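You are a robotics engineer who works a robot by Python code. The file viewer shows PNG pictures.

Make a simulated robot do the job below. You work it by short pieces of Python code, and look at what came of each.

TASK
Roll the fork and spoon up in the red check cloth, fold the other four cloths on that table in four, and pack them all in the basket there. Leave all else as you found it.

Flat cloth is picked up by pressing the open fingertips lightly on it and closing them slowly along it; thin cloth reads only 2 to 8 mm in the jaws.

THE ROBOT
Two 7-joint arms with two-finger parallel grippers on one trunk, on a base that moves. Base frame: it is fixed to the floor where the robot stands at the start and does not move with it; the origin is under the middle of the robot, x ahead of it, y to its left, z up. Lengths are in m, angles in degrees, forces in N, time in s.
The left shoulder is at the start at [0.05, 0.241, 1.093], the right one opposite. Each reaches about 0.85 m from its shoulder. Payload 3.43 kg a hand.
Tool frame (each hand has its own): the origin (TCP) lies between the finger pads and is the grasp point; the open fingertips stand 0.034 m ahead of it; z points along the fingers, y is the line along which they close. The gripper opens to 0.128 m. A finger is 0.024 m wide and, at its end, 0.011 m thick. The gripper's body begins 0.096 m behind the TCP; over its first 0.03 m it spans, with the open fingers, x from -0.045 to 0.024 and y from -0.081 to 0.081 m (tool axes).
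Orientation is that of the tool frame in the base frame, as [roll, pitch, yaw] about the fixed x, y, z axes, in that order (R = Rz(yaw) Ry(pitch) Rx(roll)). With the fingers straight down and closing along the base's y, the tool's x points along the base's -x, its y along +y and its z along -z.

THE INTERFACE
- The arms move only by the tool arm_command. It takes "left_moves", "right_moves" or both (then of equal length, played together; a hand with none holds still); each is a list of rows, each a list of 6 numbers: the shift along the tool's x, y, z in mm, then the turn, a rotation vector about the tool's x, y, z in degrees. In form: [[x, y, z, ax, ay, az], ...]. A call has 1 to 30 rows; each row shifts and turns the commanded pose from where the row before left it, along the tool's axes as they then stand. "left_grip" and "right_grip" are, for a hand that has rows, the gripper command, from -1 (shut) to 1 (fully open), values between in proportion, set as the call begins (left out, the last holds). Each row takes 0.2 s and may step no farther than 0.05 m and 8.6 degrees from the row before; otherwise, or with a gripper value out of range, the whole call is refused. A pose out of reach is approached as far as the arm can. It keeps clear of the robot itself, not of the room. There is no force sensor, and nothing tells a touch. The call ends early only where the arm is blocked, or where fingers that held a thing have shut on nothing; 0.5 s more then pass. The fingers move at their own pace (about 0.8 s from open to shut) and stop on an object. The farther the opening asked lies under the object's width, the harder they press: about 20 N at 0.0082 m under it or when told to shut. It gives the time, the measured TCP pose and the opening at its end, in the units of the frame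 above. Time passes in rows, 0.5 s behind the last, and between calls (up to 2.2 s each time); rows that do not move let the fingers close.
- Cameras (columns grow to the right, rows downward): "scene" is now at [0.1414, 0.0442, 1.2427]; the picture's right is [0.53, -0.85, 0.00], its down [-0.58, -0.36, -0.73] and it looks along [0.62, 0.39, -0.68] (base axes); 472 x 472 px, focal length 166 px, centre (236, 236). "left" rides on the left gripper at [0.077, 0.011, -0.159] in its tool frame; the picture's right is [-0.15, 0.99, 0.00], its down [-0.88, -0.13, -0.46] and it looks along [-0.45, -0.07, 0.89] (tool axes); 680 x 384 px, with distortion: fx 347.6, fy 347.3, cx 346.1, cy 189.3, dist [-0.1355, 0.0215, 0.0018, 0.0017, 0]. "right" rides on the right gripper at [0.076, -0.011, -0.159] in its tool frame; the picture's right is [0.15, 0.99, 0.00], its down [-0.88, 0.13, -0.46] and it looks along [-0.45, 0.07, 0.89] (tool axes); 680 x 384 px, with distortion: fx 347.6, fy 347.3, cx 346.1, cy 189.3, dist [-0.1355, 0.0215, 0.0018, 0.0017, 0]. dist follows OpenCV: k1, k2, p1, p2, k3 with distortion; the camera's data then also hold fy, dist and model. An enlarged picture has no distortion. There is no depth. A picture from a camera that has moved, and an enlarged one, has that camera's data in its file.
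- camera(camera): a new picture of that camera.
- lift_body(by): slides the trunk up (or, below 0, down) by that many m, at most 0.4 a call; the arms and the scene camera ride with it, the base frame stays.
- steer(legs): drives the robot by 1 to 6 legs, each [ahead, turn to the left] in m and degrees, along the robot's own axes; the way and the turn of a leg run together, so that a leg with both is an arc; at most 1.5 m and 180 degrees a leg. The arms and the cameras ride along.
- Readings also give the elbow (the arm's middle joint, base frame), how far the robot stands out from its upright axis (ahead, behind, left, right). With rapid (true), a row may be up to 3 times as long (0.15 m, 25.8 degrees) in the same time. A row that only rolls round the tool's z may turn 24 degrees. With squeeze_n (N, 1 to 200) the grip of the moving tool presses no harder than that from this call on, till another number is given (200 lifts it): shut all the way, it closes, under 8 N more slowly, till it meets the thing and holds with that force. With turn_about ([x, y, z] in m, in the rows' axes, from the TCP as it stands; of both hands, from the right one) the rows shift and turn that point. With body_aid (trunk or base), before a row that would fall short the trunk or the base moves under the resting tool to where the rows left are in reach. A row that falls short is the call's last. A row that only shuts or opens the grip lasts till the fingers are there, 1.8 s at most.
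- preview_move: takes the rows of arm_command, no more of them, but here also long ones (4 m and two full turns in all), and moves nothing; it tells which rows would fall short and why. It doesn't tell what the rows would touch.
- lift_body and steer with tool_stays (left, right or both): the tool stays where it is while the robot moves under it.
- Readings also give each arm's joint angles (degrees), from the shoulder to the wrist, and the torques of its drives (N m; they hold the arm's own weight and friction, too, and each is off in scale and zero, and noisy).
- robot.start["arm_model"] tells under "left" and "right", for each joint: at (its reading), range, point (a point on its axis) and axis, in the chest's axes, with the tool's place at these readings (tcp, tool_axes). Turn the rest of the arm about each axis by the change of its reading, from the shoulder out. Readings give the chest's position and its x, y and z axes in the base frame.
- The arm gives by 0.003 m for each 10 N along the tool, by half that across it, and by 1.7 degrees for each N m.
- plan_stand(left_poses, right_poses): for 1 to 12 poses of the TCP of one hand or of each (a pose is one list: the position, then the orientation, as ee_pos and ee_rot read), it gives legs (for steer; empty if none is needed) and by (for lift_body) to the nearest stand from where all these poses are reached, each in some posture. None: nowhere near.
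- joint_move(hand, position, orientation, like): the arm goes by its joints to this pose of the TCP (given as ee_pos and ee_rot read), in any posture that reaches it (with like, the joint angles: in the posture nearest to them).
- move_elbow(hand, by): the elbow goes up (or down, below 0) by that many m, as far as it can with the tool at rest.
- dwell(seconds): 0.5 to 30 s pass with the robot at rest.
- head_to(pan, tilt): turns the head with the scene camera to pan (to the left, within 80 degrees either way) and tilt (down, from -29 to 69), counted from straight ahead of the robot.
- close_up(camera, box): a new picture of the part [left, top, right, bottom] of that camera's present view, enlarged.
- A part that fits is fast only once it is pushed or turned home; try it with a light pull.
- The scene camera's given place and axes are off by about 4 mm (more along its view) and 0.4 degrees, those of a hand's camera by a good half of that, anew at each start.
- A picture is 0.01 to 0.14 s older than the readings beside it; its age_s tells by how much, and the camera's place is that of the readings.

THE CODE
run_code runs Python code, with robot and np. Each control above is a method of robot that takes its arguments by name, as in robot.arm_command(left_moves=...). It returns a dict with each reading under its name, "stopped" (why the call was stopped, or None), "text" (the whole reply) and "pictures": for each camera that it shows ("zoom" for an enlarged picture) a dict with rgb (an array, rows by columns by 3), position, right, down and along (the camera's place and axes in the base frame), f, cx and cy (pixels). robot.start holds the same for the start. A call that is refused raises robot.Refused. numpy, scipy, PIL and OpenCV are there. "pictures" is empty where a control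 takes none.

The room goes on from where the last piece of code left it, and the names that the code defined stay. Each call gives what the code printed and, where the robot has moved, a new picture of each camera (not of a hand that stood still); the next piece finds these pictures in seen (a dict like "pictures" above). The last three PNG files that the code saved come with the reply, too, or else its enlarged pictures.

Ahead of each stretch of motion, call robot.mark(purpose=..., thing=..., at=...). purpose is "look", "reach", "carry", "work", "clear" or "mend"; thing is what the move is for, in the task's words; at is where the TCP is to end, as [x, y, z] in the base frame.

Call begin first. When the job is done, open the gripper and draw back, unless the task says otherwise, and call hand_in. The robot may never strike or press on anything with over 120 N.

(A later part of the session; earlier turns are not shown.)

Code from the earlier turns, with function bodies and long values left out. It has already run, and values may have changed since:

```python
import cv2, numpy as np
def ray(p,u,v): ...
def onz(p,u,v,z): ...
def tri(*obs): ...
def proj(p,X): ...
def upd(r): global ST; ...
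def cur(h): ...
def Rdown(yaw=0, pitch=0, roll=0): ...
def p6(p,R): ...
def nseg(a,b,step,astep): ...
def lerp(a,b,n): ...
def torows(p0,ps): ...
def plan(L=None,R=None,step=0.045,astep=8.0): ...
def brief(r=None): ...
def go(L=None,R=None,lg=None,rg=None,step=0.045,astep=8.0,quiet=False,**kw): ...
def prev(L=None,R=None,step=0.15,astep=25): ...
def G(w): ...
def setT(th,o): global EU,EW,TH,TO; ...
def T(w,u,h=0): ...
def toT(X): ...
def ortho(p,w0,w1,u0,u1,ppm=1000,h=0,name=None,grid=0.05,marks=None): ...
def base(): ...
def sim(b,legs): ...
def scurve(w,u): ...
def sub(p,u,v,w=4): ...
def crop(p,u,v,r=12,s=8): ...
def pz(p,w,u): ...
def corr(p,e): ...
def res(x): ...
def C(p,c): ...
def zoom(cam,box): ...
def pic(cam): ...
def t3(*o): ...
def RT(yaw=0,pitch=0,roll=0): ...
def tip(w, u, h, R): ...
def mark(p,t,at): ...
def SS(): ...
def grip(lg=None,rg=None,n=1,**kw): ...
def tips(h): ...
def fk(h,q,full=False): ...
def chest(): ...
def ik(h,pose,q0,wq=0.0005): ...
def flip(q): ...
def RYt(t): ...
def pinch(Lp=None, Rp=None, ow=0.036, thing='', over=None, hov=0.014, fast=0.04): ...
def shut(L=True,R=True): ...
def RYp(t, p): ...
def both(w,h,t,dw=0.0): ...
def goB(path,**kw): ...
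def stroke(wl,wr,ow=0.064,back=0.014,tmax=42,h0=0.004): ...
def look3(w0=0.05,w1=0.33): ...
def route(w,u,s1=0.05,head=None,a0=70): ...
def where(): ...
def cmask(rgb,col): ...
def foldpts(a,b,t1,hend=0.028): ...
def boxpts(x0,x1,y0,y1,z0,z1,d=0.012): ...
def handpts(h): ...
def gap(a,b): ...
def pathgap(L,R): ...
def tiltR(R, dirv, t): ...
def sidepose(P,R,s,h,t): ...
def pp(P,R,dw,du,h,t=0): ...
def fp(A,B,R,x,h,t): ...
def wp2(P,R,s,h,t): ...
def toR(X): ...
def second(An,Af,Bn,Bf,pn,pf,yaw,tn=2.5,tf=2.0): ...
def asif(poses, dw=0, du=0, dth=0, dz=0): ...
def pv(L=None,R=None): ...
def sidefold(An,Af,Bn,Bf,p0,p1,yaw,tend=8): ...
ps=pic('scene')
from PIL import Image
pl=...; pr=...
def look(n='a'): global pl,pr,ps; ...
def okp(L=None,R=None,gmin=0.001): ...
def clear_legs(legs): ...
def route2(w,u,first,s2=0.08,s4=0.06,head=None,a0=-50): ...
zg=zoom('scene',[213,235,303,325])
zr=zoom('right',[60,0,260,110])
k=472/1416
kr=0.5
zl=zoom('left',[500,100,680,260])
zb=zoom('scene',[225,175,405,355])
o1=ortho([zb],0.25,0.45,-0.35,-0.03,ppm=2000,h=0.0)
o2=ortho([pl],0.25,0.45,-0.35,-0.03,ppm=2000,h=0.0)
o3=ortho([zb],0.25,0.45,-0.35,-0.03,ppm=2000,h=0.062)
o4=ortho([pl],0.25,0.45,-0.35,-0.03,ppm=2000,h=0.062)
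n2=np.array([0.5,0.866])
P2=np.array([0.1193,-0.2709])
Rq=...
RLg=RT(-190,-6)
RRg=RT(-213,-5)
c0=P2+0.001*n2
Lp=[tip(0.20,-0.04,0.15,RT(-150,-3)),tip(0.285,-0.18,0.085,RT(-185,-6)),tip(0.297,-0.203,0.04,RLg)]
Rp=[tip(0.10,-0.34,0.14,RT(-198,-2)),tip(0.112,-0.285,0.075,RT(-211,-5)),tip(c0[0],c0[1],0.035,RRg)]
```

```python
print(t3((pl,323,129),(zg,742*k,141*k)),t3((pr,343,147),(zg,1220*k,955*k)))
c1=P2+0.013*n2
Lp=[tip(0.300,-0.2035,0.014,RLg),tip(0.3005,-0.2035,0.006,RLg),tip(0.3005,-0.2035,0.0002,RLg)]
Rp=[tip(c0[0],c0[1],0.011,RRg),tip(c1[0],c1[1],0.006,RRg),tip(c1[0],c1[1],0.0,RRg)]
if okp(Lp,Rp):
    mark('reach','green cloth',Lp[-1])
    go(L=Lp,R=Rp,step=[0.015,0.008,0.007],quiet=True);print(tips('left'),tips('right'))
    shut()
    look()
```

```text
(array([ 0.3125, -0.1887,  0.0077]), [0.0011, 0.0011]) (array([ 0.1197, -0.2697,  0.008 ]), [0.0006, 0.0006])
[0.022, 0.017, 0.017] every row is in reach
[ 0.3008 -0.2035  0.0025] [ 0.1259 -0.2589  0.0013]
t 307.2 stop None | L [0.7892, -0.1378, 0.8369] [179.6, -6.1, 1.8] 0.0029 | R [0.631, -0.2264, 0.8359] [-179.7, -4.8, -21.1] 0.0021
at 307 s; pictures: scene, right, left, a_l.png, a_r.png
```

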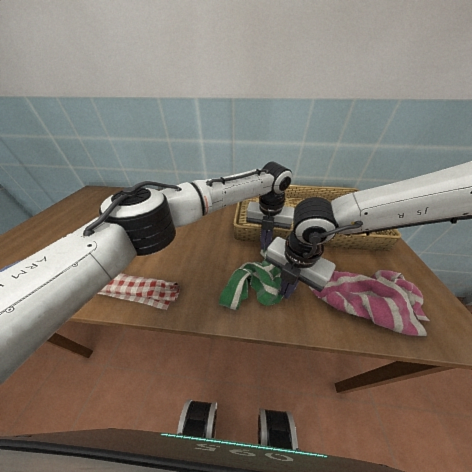

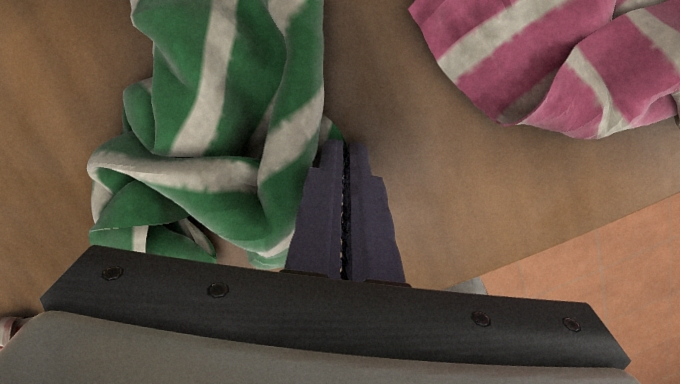

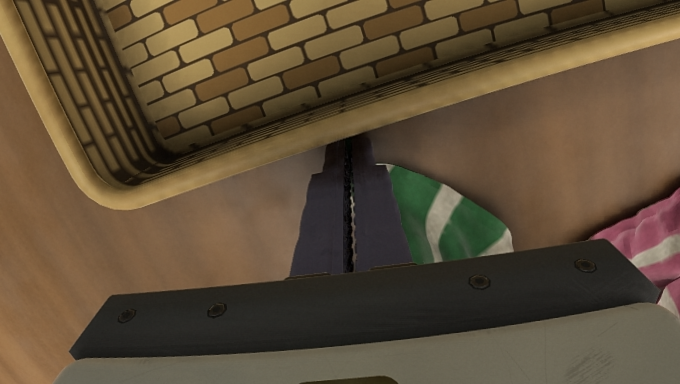

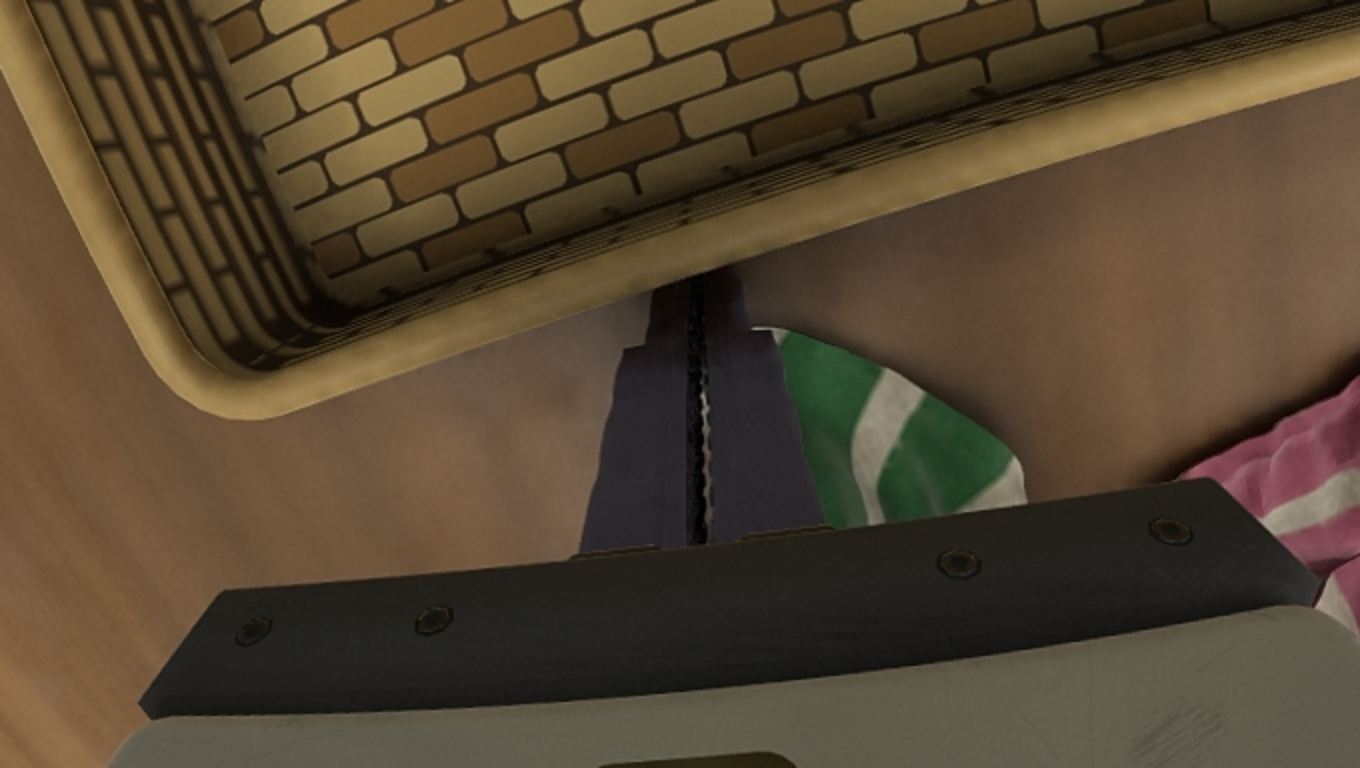

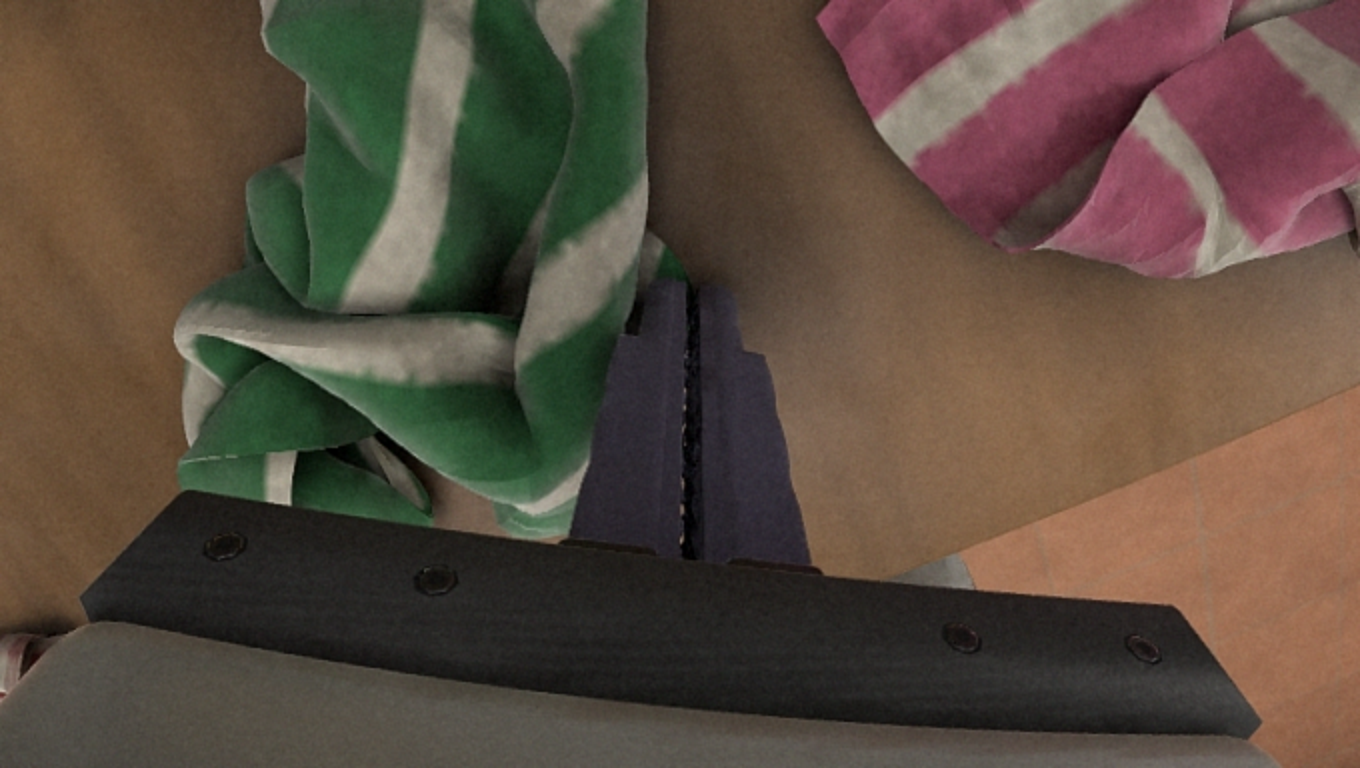

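```python
Lp=[tip(0.292,-0.198,0.04,RLg),tip(0.25,-0.14,0.12,RT(-192,-5)),tip(0.17,-0.075,0.22,RT(-196,-2)),tip(0.10,-0.048,0.32,RT(-200,0))]
Rp=[tip(0.122,-0.265,0.04,RRg),tip(0.11,-0.28,0.12,RT(-196,-3)),tip(0.10,-0.28,0.22,RT(-170,0)),tip(0.10,-0.278,0.32,RT(-145,0))]
if okp(Lp,Rp):
    mark('work','green cloth',Lp[-1])
    go(L=Lp,R=Rp,step=[0.02,0.035,0.04,0.04],lg=-1,rg=-1,squeeze_n=18)
    look();Image.fromarray(ps['rgb']).resize((944,944)).save('a_s.png')
```

```text
[0.017, 0.023, 0.023, 0.054] every row is in reach
t 310.6 stop None | L [0.5658, -0.0279, 1.1533] [180.0, 0.2, -7.9] 0.0027 | R [0.6106, -0.2521, 1.1526] [-179.9, 0.0, 46.6] 0.0019
at 311 s; pictures: scene, right, left, a_l.png, a_r.png, a_s.png
```

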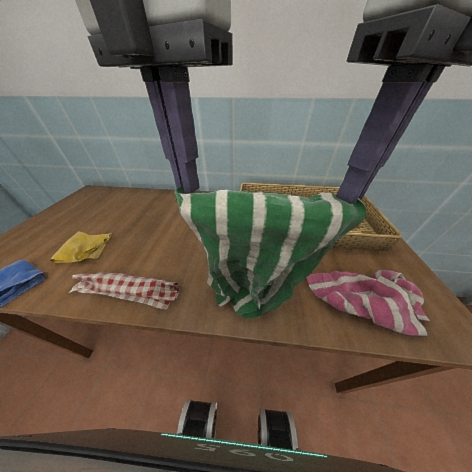

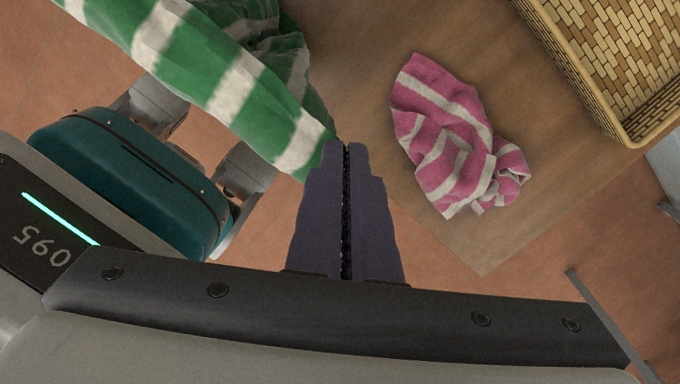

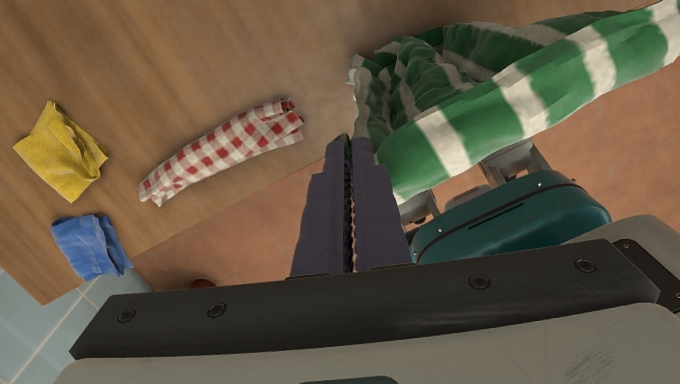

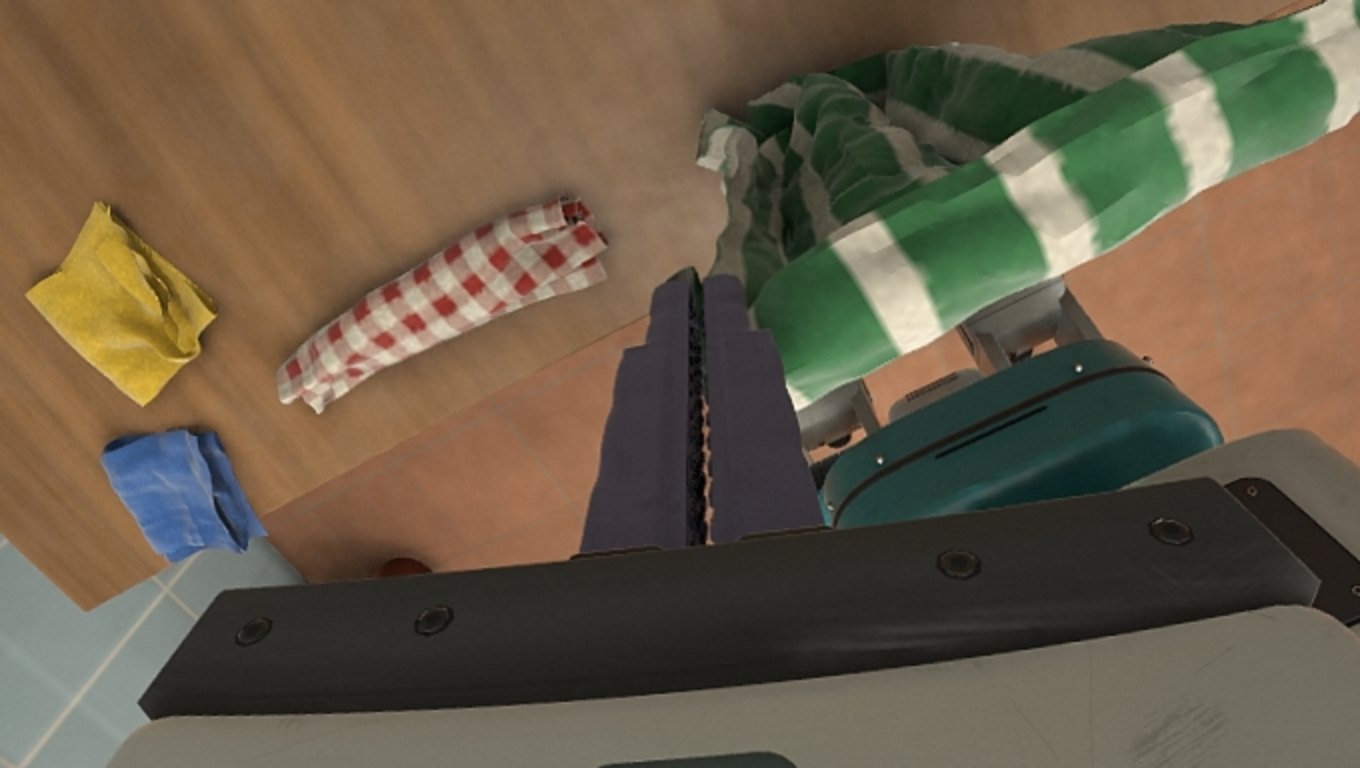

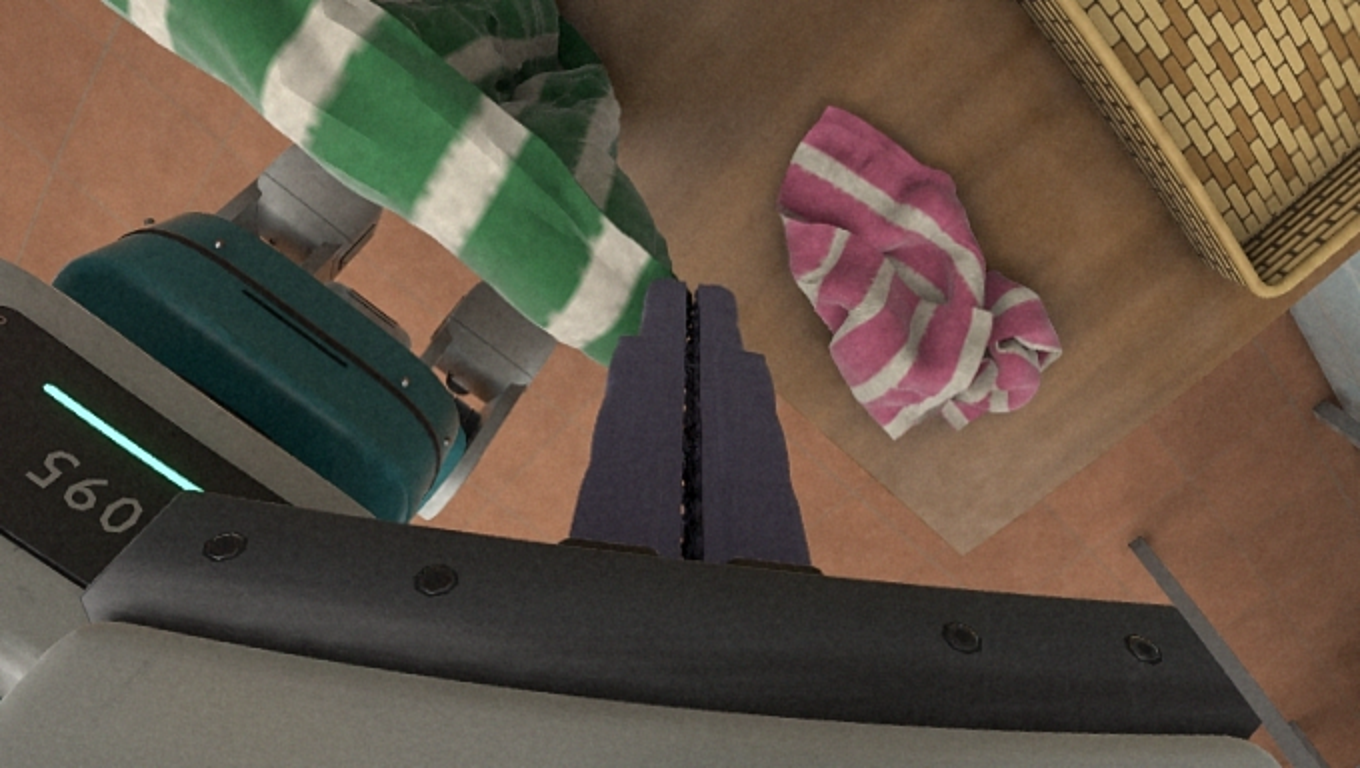

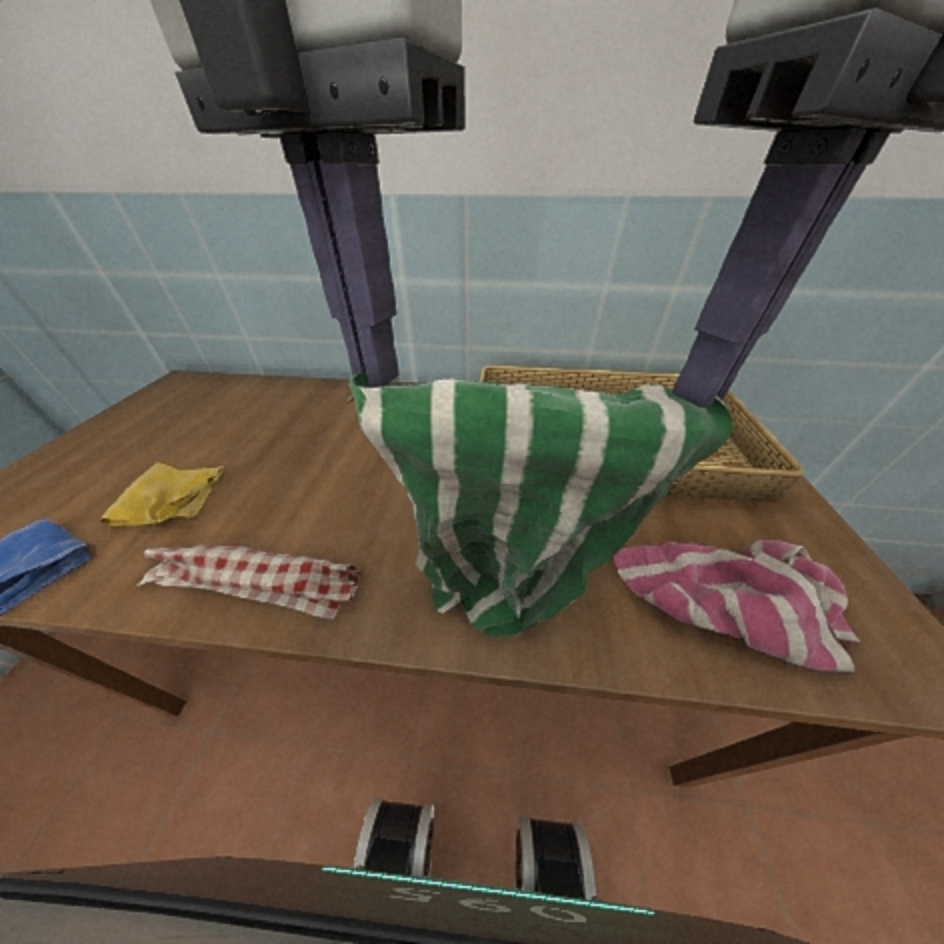

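```python
z1=zoom('scene',[170,160,370,360]);Image.fromarray(z1['rgb']).resize((1180,1180),Image.LANCZOS).save('z_g.png')
z2=zoom('scene',[200,235,310,345]);Image.fromarray(z2['rgb']).resize((1180,1180),Image.LANCZOS).save('z_b.png')
zl=zoom('left',[330,0,680,200]);Image.fromarray(zl['rgb']).resize((1360,770),Image.LANCZOS).save('z_l.png')
```

```text
at 312 s; pictures: z_g.png, z_b.png, z_l.png
```

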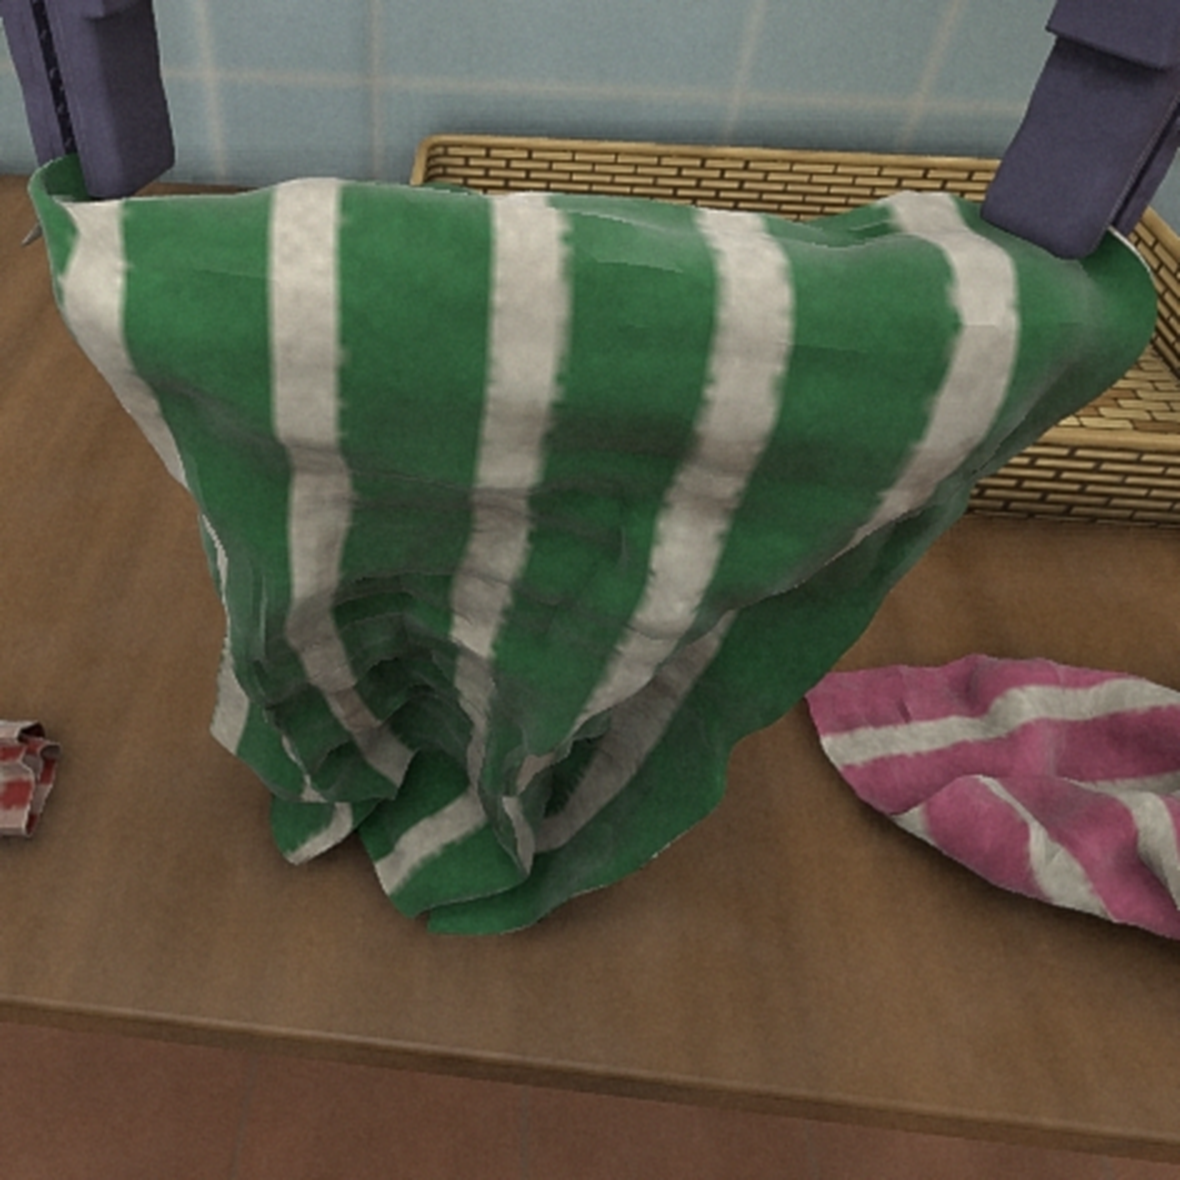

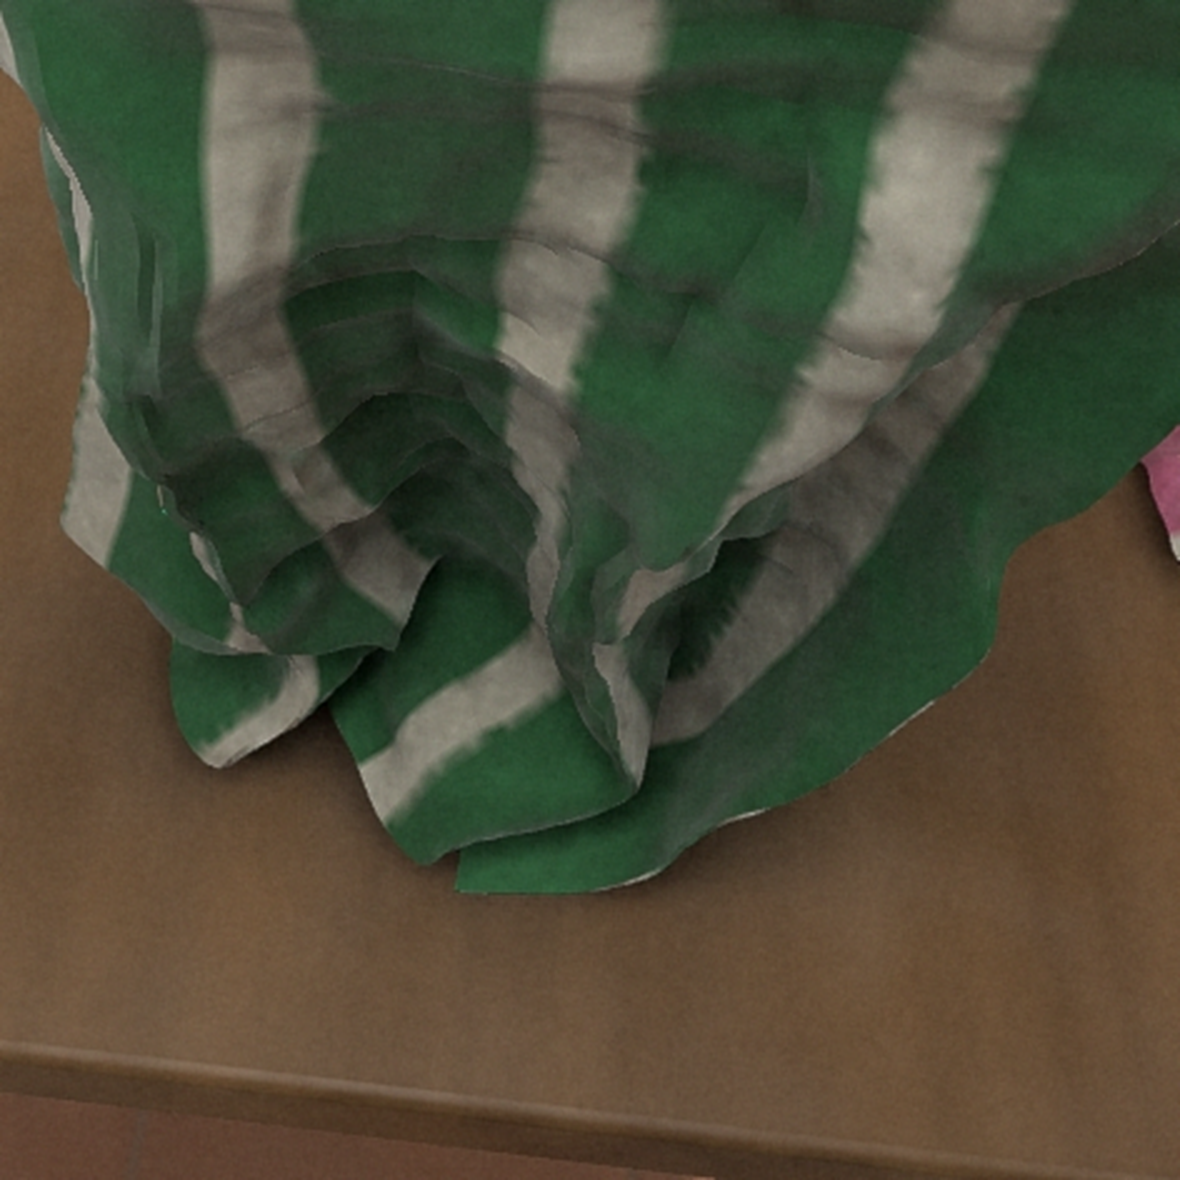

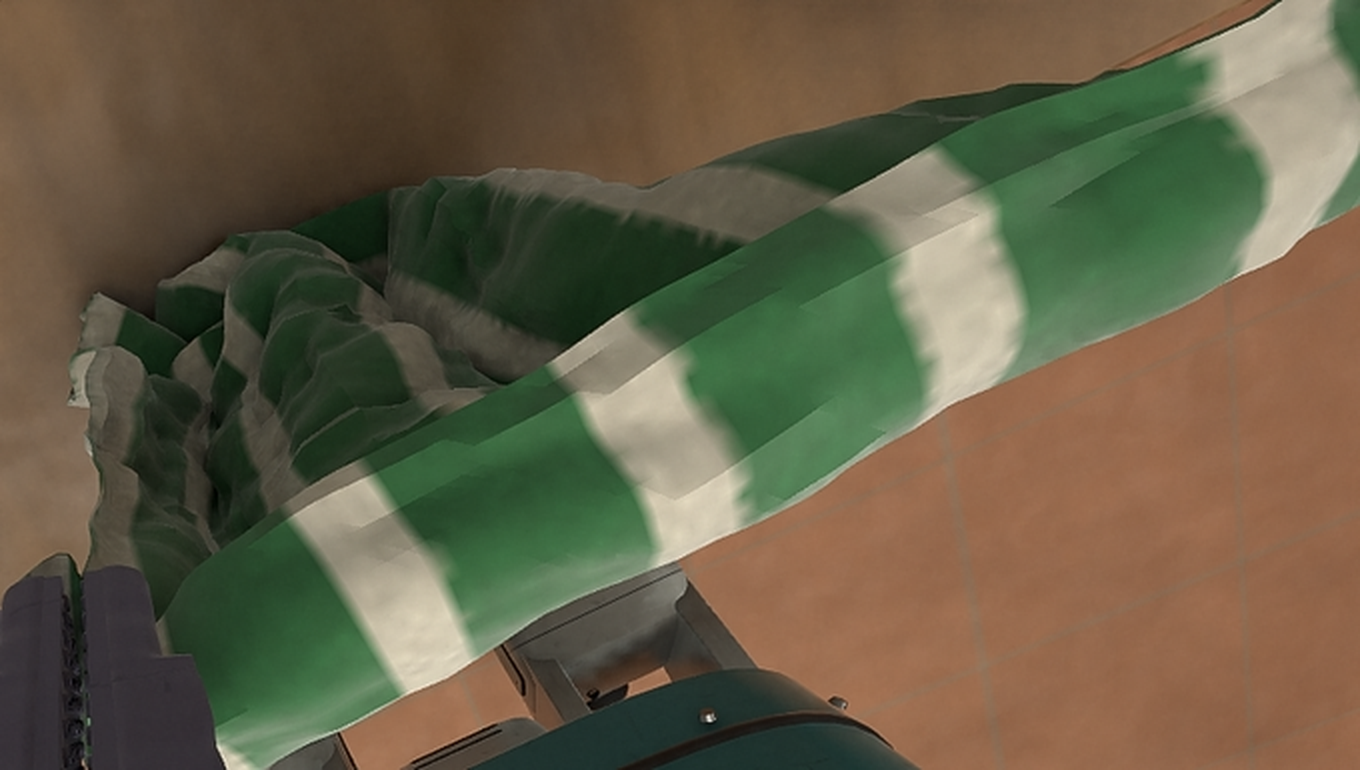

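```python
def pair(w,h,lean,uL,uR,RLx,RRx): return tip(w,uL,h,tiltR(RLx,(1,0),lean)),tip(w,uR,h,tiltR(RRx,(1,0),lean))
RLx=RT(-200,0);RRx=RT(-145,0)
pts=[(0.03,0.31,6),(-0.025,0.25,14),(-0.04,0.16,18),(-0.038,0.075,20),(-0.01,0.04,20),(0.06,0.03,18),(0.2,0.022,8),(0.288,0.014,0)]
PP=[pair(w,h,l,-0.049,-0.277,RLx,RRx) for w,h,l in pts];Lp=[p[0] for p in PP];Rp=[p[1] for p in PP]
if okp(Lp,Rp):
    mark('work','green cloth',Lp[-1])
    go(L=Lp,R=Rp,step=[0.035,0.035,0.035,0.035,0.025,0.022,0.022,0.018])
    look();z1=zoom('scene',[175,215,335,375]);Image.fromarray(z1['rgb']).resize((1180,1180),Image.LANCZOS).save('z_g.png')
```

```text
[0.067, 0.067, 0.067, 0.067, 0.067, 0.067, 0.067, 0.067] every row is in reach
t 318.1 stop None | L [0.7499, 0.0108, 0.8485] [-179.6, 0.0, -8.4] 0.0025 | R [0.7966, -0.2118, 0.8488] [179.6, 0.1, 46.8] 0.0019
at 319 s; pictures: scene, right, left, a_l.png, a_r.png, z_g.png
```

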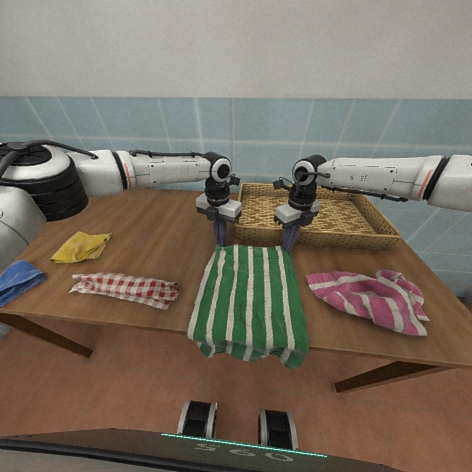

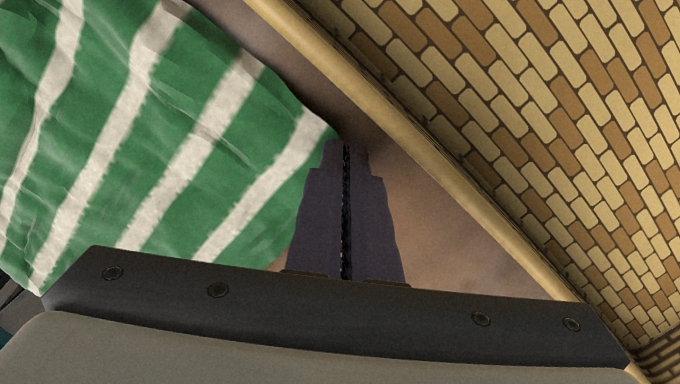

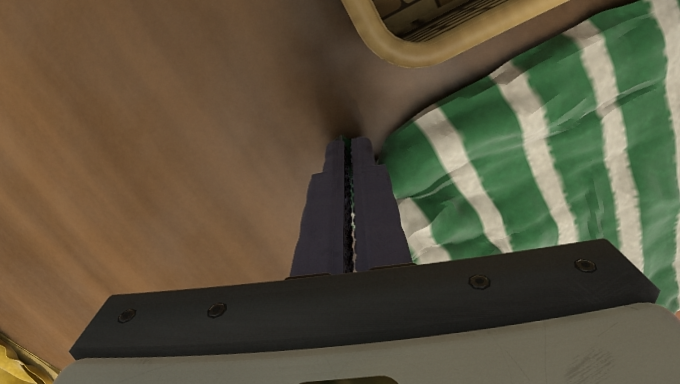

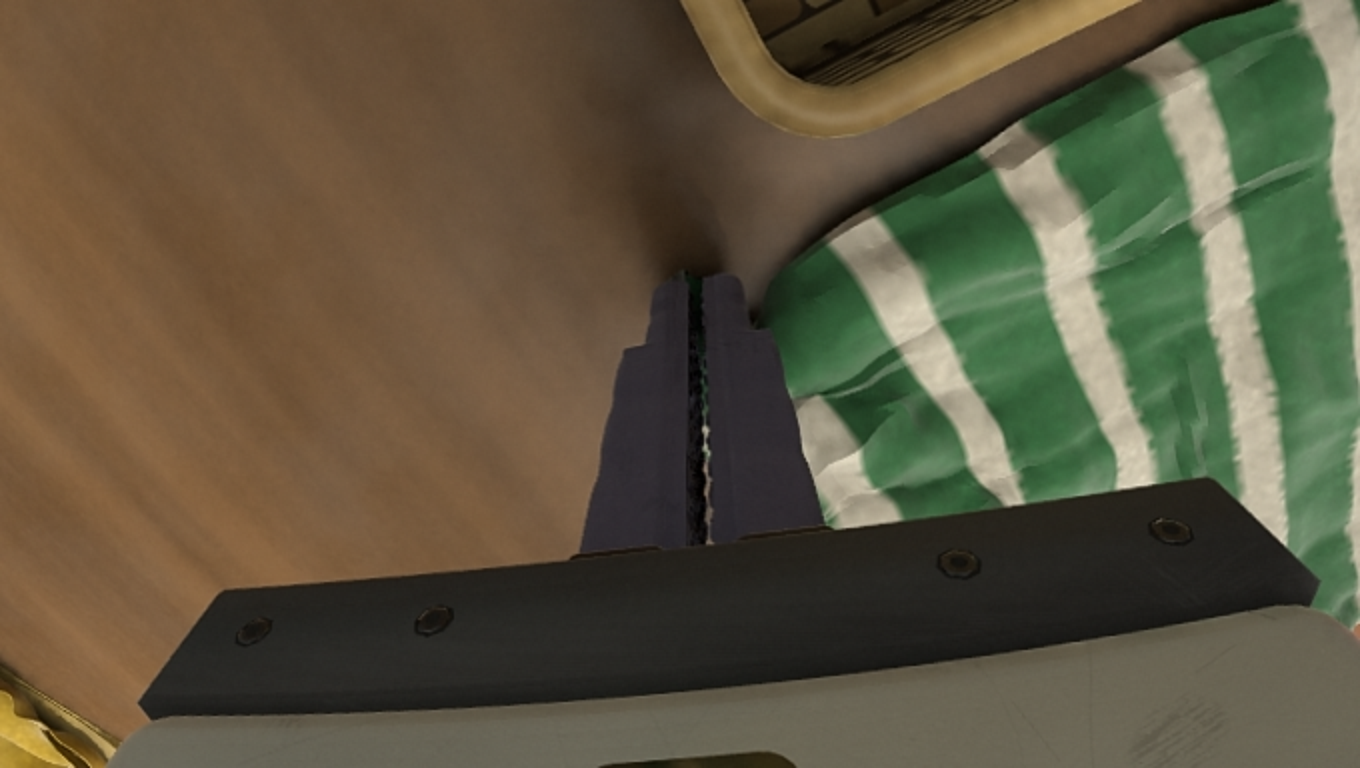

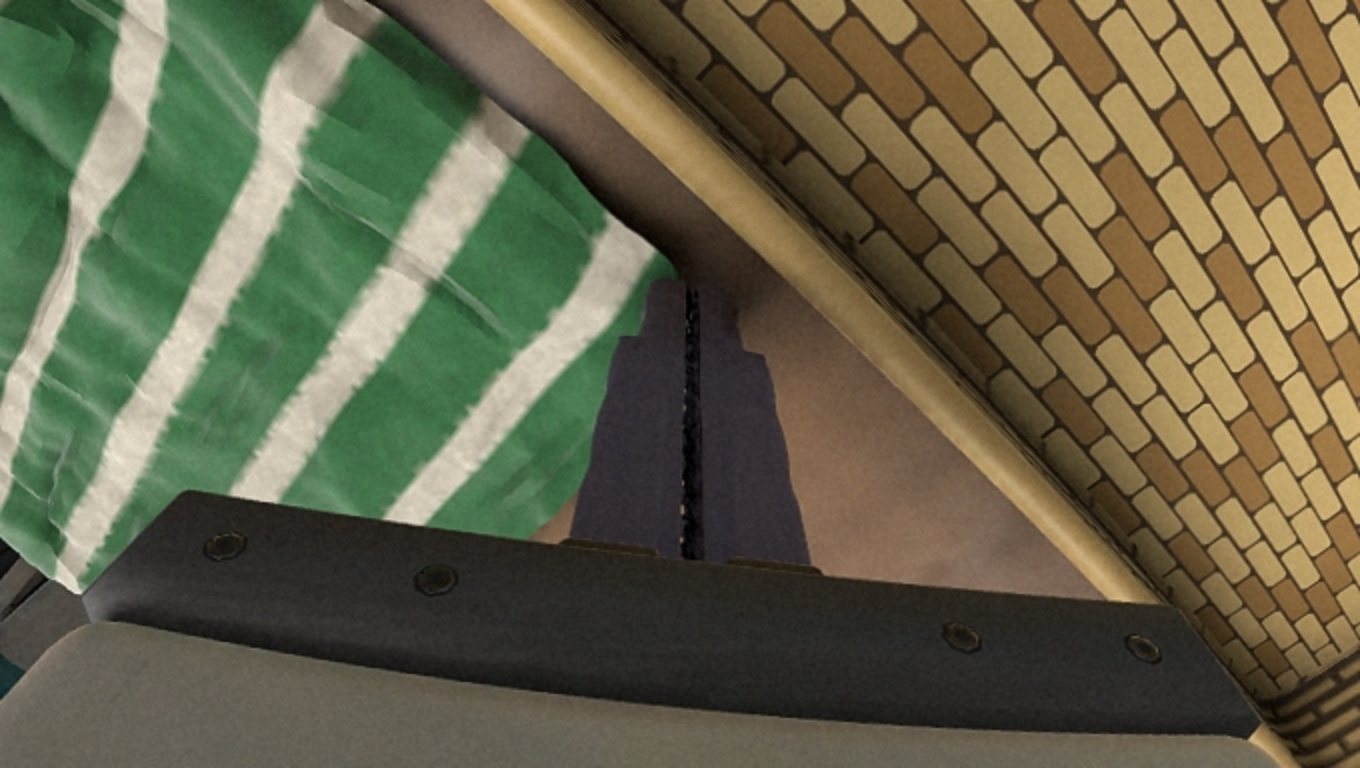

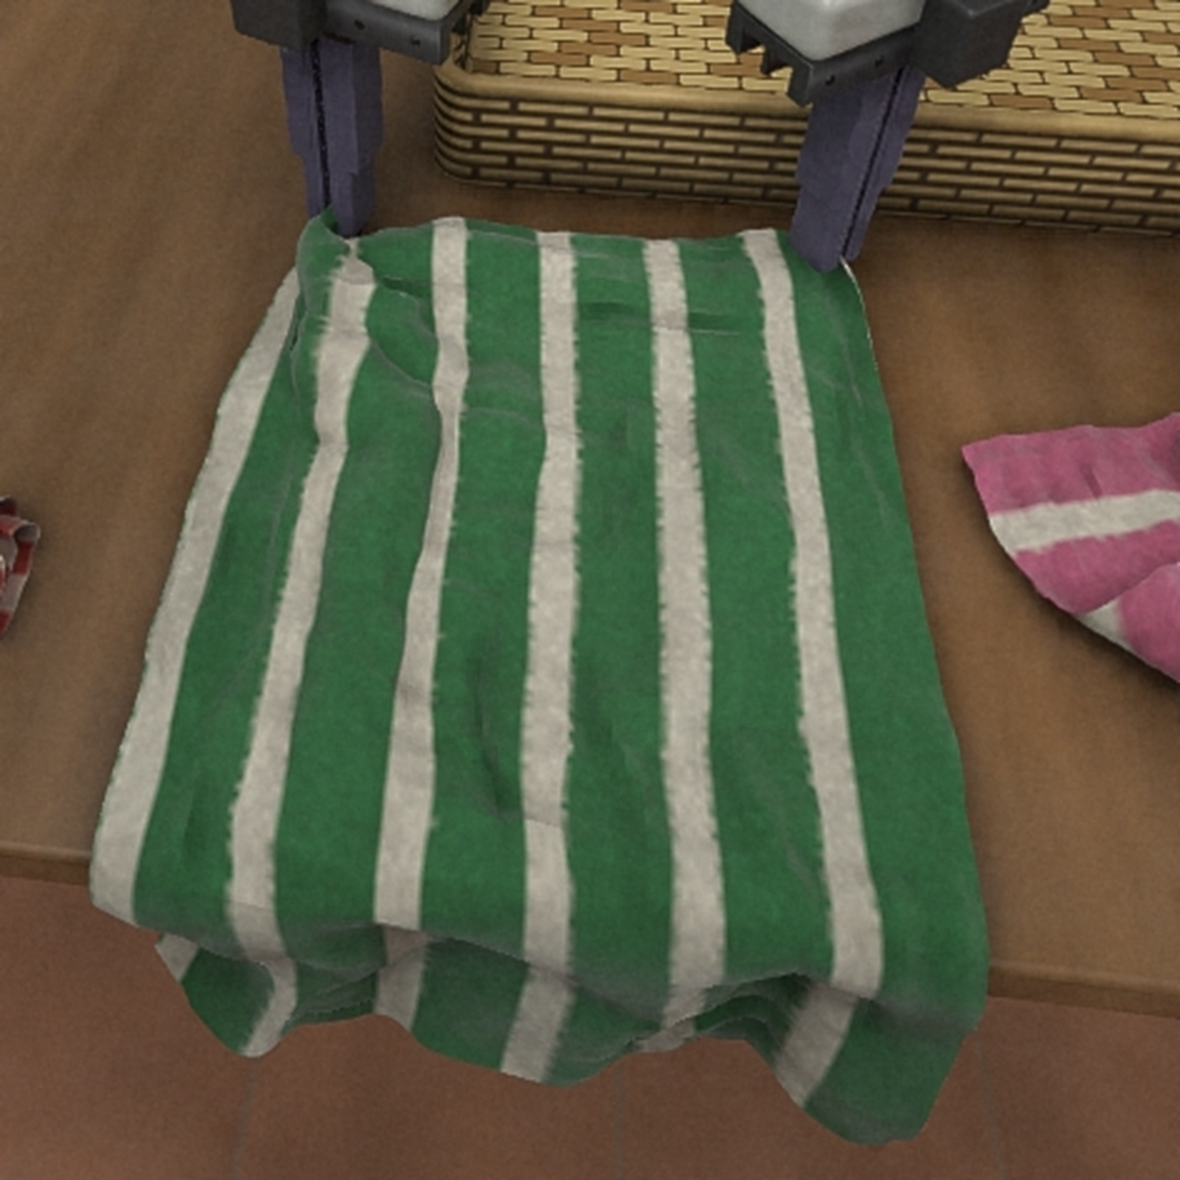

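```python
k1=472/1180
def onw(p,u,v,w):
    o,d=ray(p,u,v);t=(w-(o-TO)@EW)/(d@EW);return toT(o+d*t)
print(toT(z1['position']))
for nm,(a,b) in dict(Lcorner=(158,945),s2=(258,1055),s3=(395,1018),s4=(525,1078),s5=(660,1045),s6=(790,1085),Rcorner=(922,1135)).items():
    print(nm,[onw(z1,a*k1,b*k1,w)[1:].round(3) for w in(0.01,-0.005,-0.02,-0.035)])
ortho([z1],-0.08,0.36,-0.38,0.06,ppm=2000,h=0.002,name='o.png');
zl=zoom('left',[560,230,680,330]);Image.fromarray(zl['rgb']).save('z_l.png')
zr=zoom('right',[0,240,120,330]);Image.fromarray(zr['rgb']).save('z_r.png')
```

```text
[-0.1231 -0.1436  0.436 ]
Lcorner [array([-0.018, -0.109]), array([-0.032, -0.048]), array([-0.046,  0.014]), array([-0.06 ,  0.075])]
s2 [array([-0.041, -0.27 ]), array([-0.052, -0.19 ]), array([-0.064, -0.111]), array([-0.075, -0.031])]
s3 [array([-0.109, -0.172]), array([-0.113, -0.104]), array([-0.117, -0.035]), array([-0.12 ,  0.033])]
s4 [array([-0.166, -0.247]), array([-0.164, -0.17 ]), array([-0.161, -0.093]), array([-0.158, -0.016])]
s5 [array([-0.217, -0.162]), array([-0.209, -0.095]), array([-0.2  , -0.027]), array([-0.192,  0.04 ])]
s6 [array([-0.275, -0.199]), array([-0.261, -0.128]), array([-0.246, -0.056]), array([-0.231,  0.016])]
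Rcorner [array([-0.345, -0.258]), array([-0.322, -0.179]), array([-0.299, -0.101]), array([-0.277, -0.023])]
at 320 s; pictures: o.png, z_l.png, z_r.png
```

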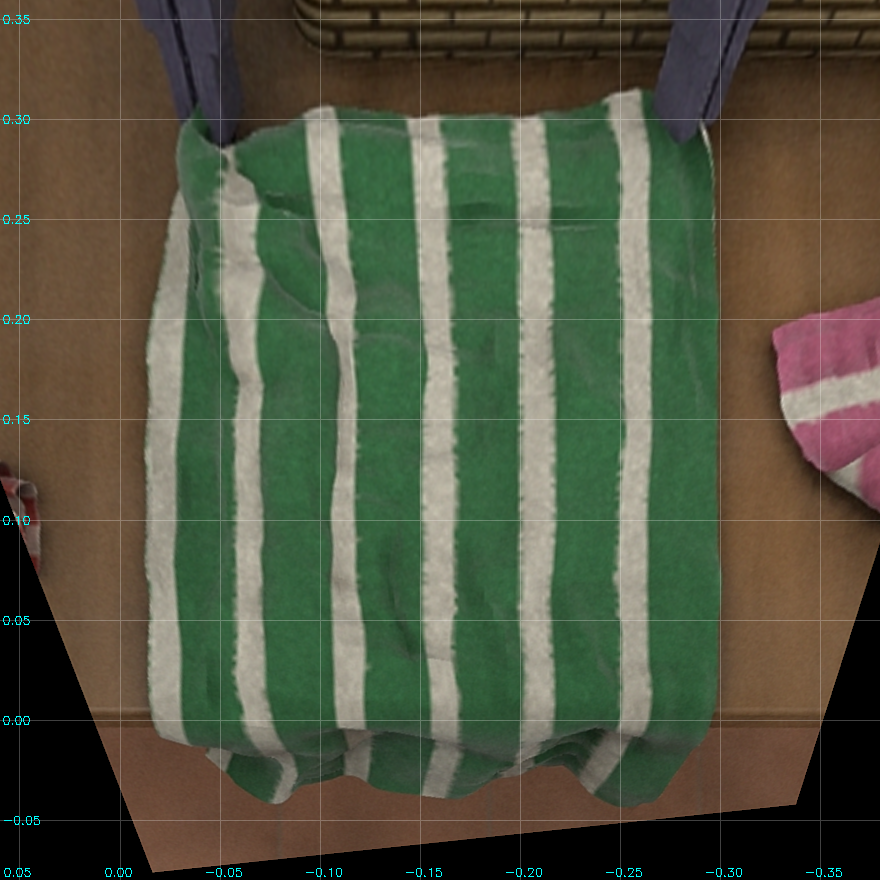

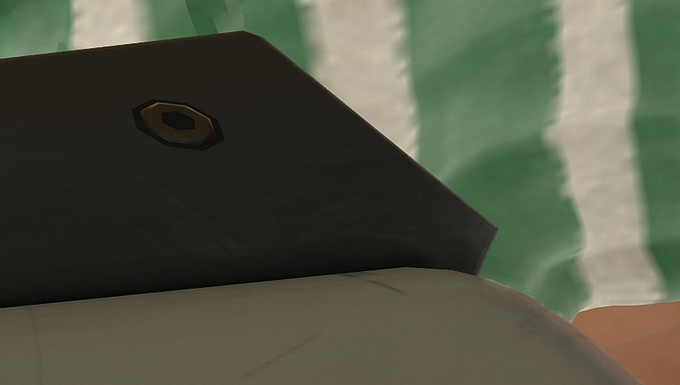

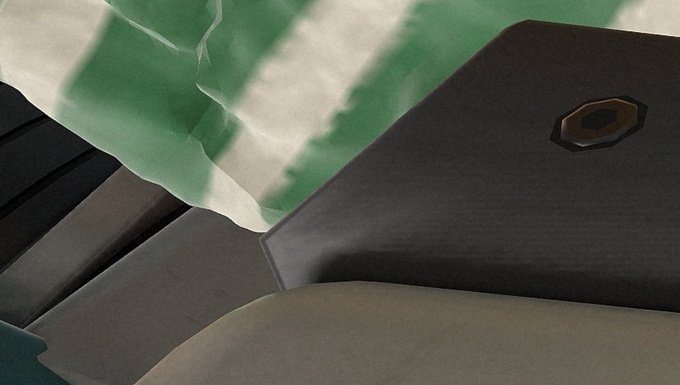

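```python
pts=[(0.298,0.06,0),(0.31,0.12,-3),(0.315,0.19,-6)]
PP=[pair(w,h,l,-0.049,-0.277,RLx,RRx) for w,h,l in pts];Lp=[p[0] for p in PP];Rp=[p[1] for p in PP]
if okp(Lp,Rp):
    mark('work','green cloth',Lp[-1])
    go(L=Lp,R=Rp,step=0.022)
    look();z1=zoom('scene',[165,175,345,355]);Image.fromarray(z1['rgb']).resize((1180,1180),Image.LANCZOS).save('z_g.png')
```

```text
[0.065, 0.067, 0.067] every row is in reach
t 322.2 stop None | L [0.7716, 0.0167, 1.0247] [-177.8, -5.8, -8.2] 0.0025 | R [0.8193, -0.2085, 1.0253] [176.8, -5.1, 47.1] 0.0019
at 323 s; pictures: scene, right, left, a_l.png, a_r.png, z_g.png
```

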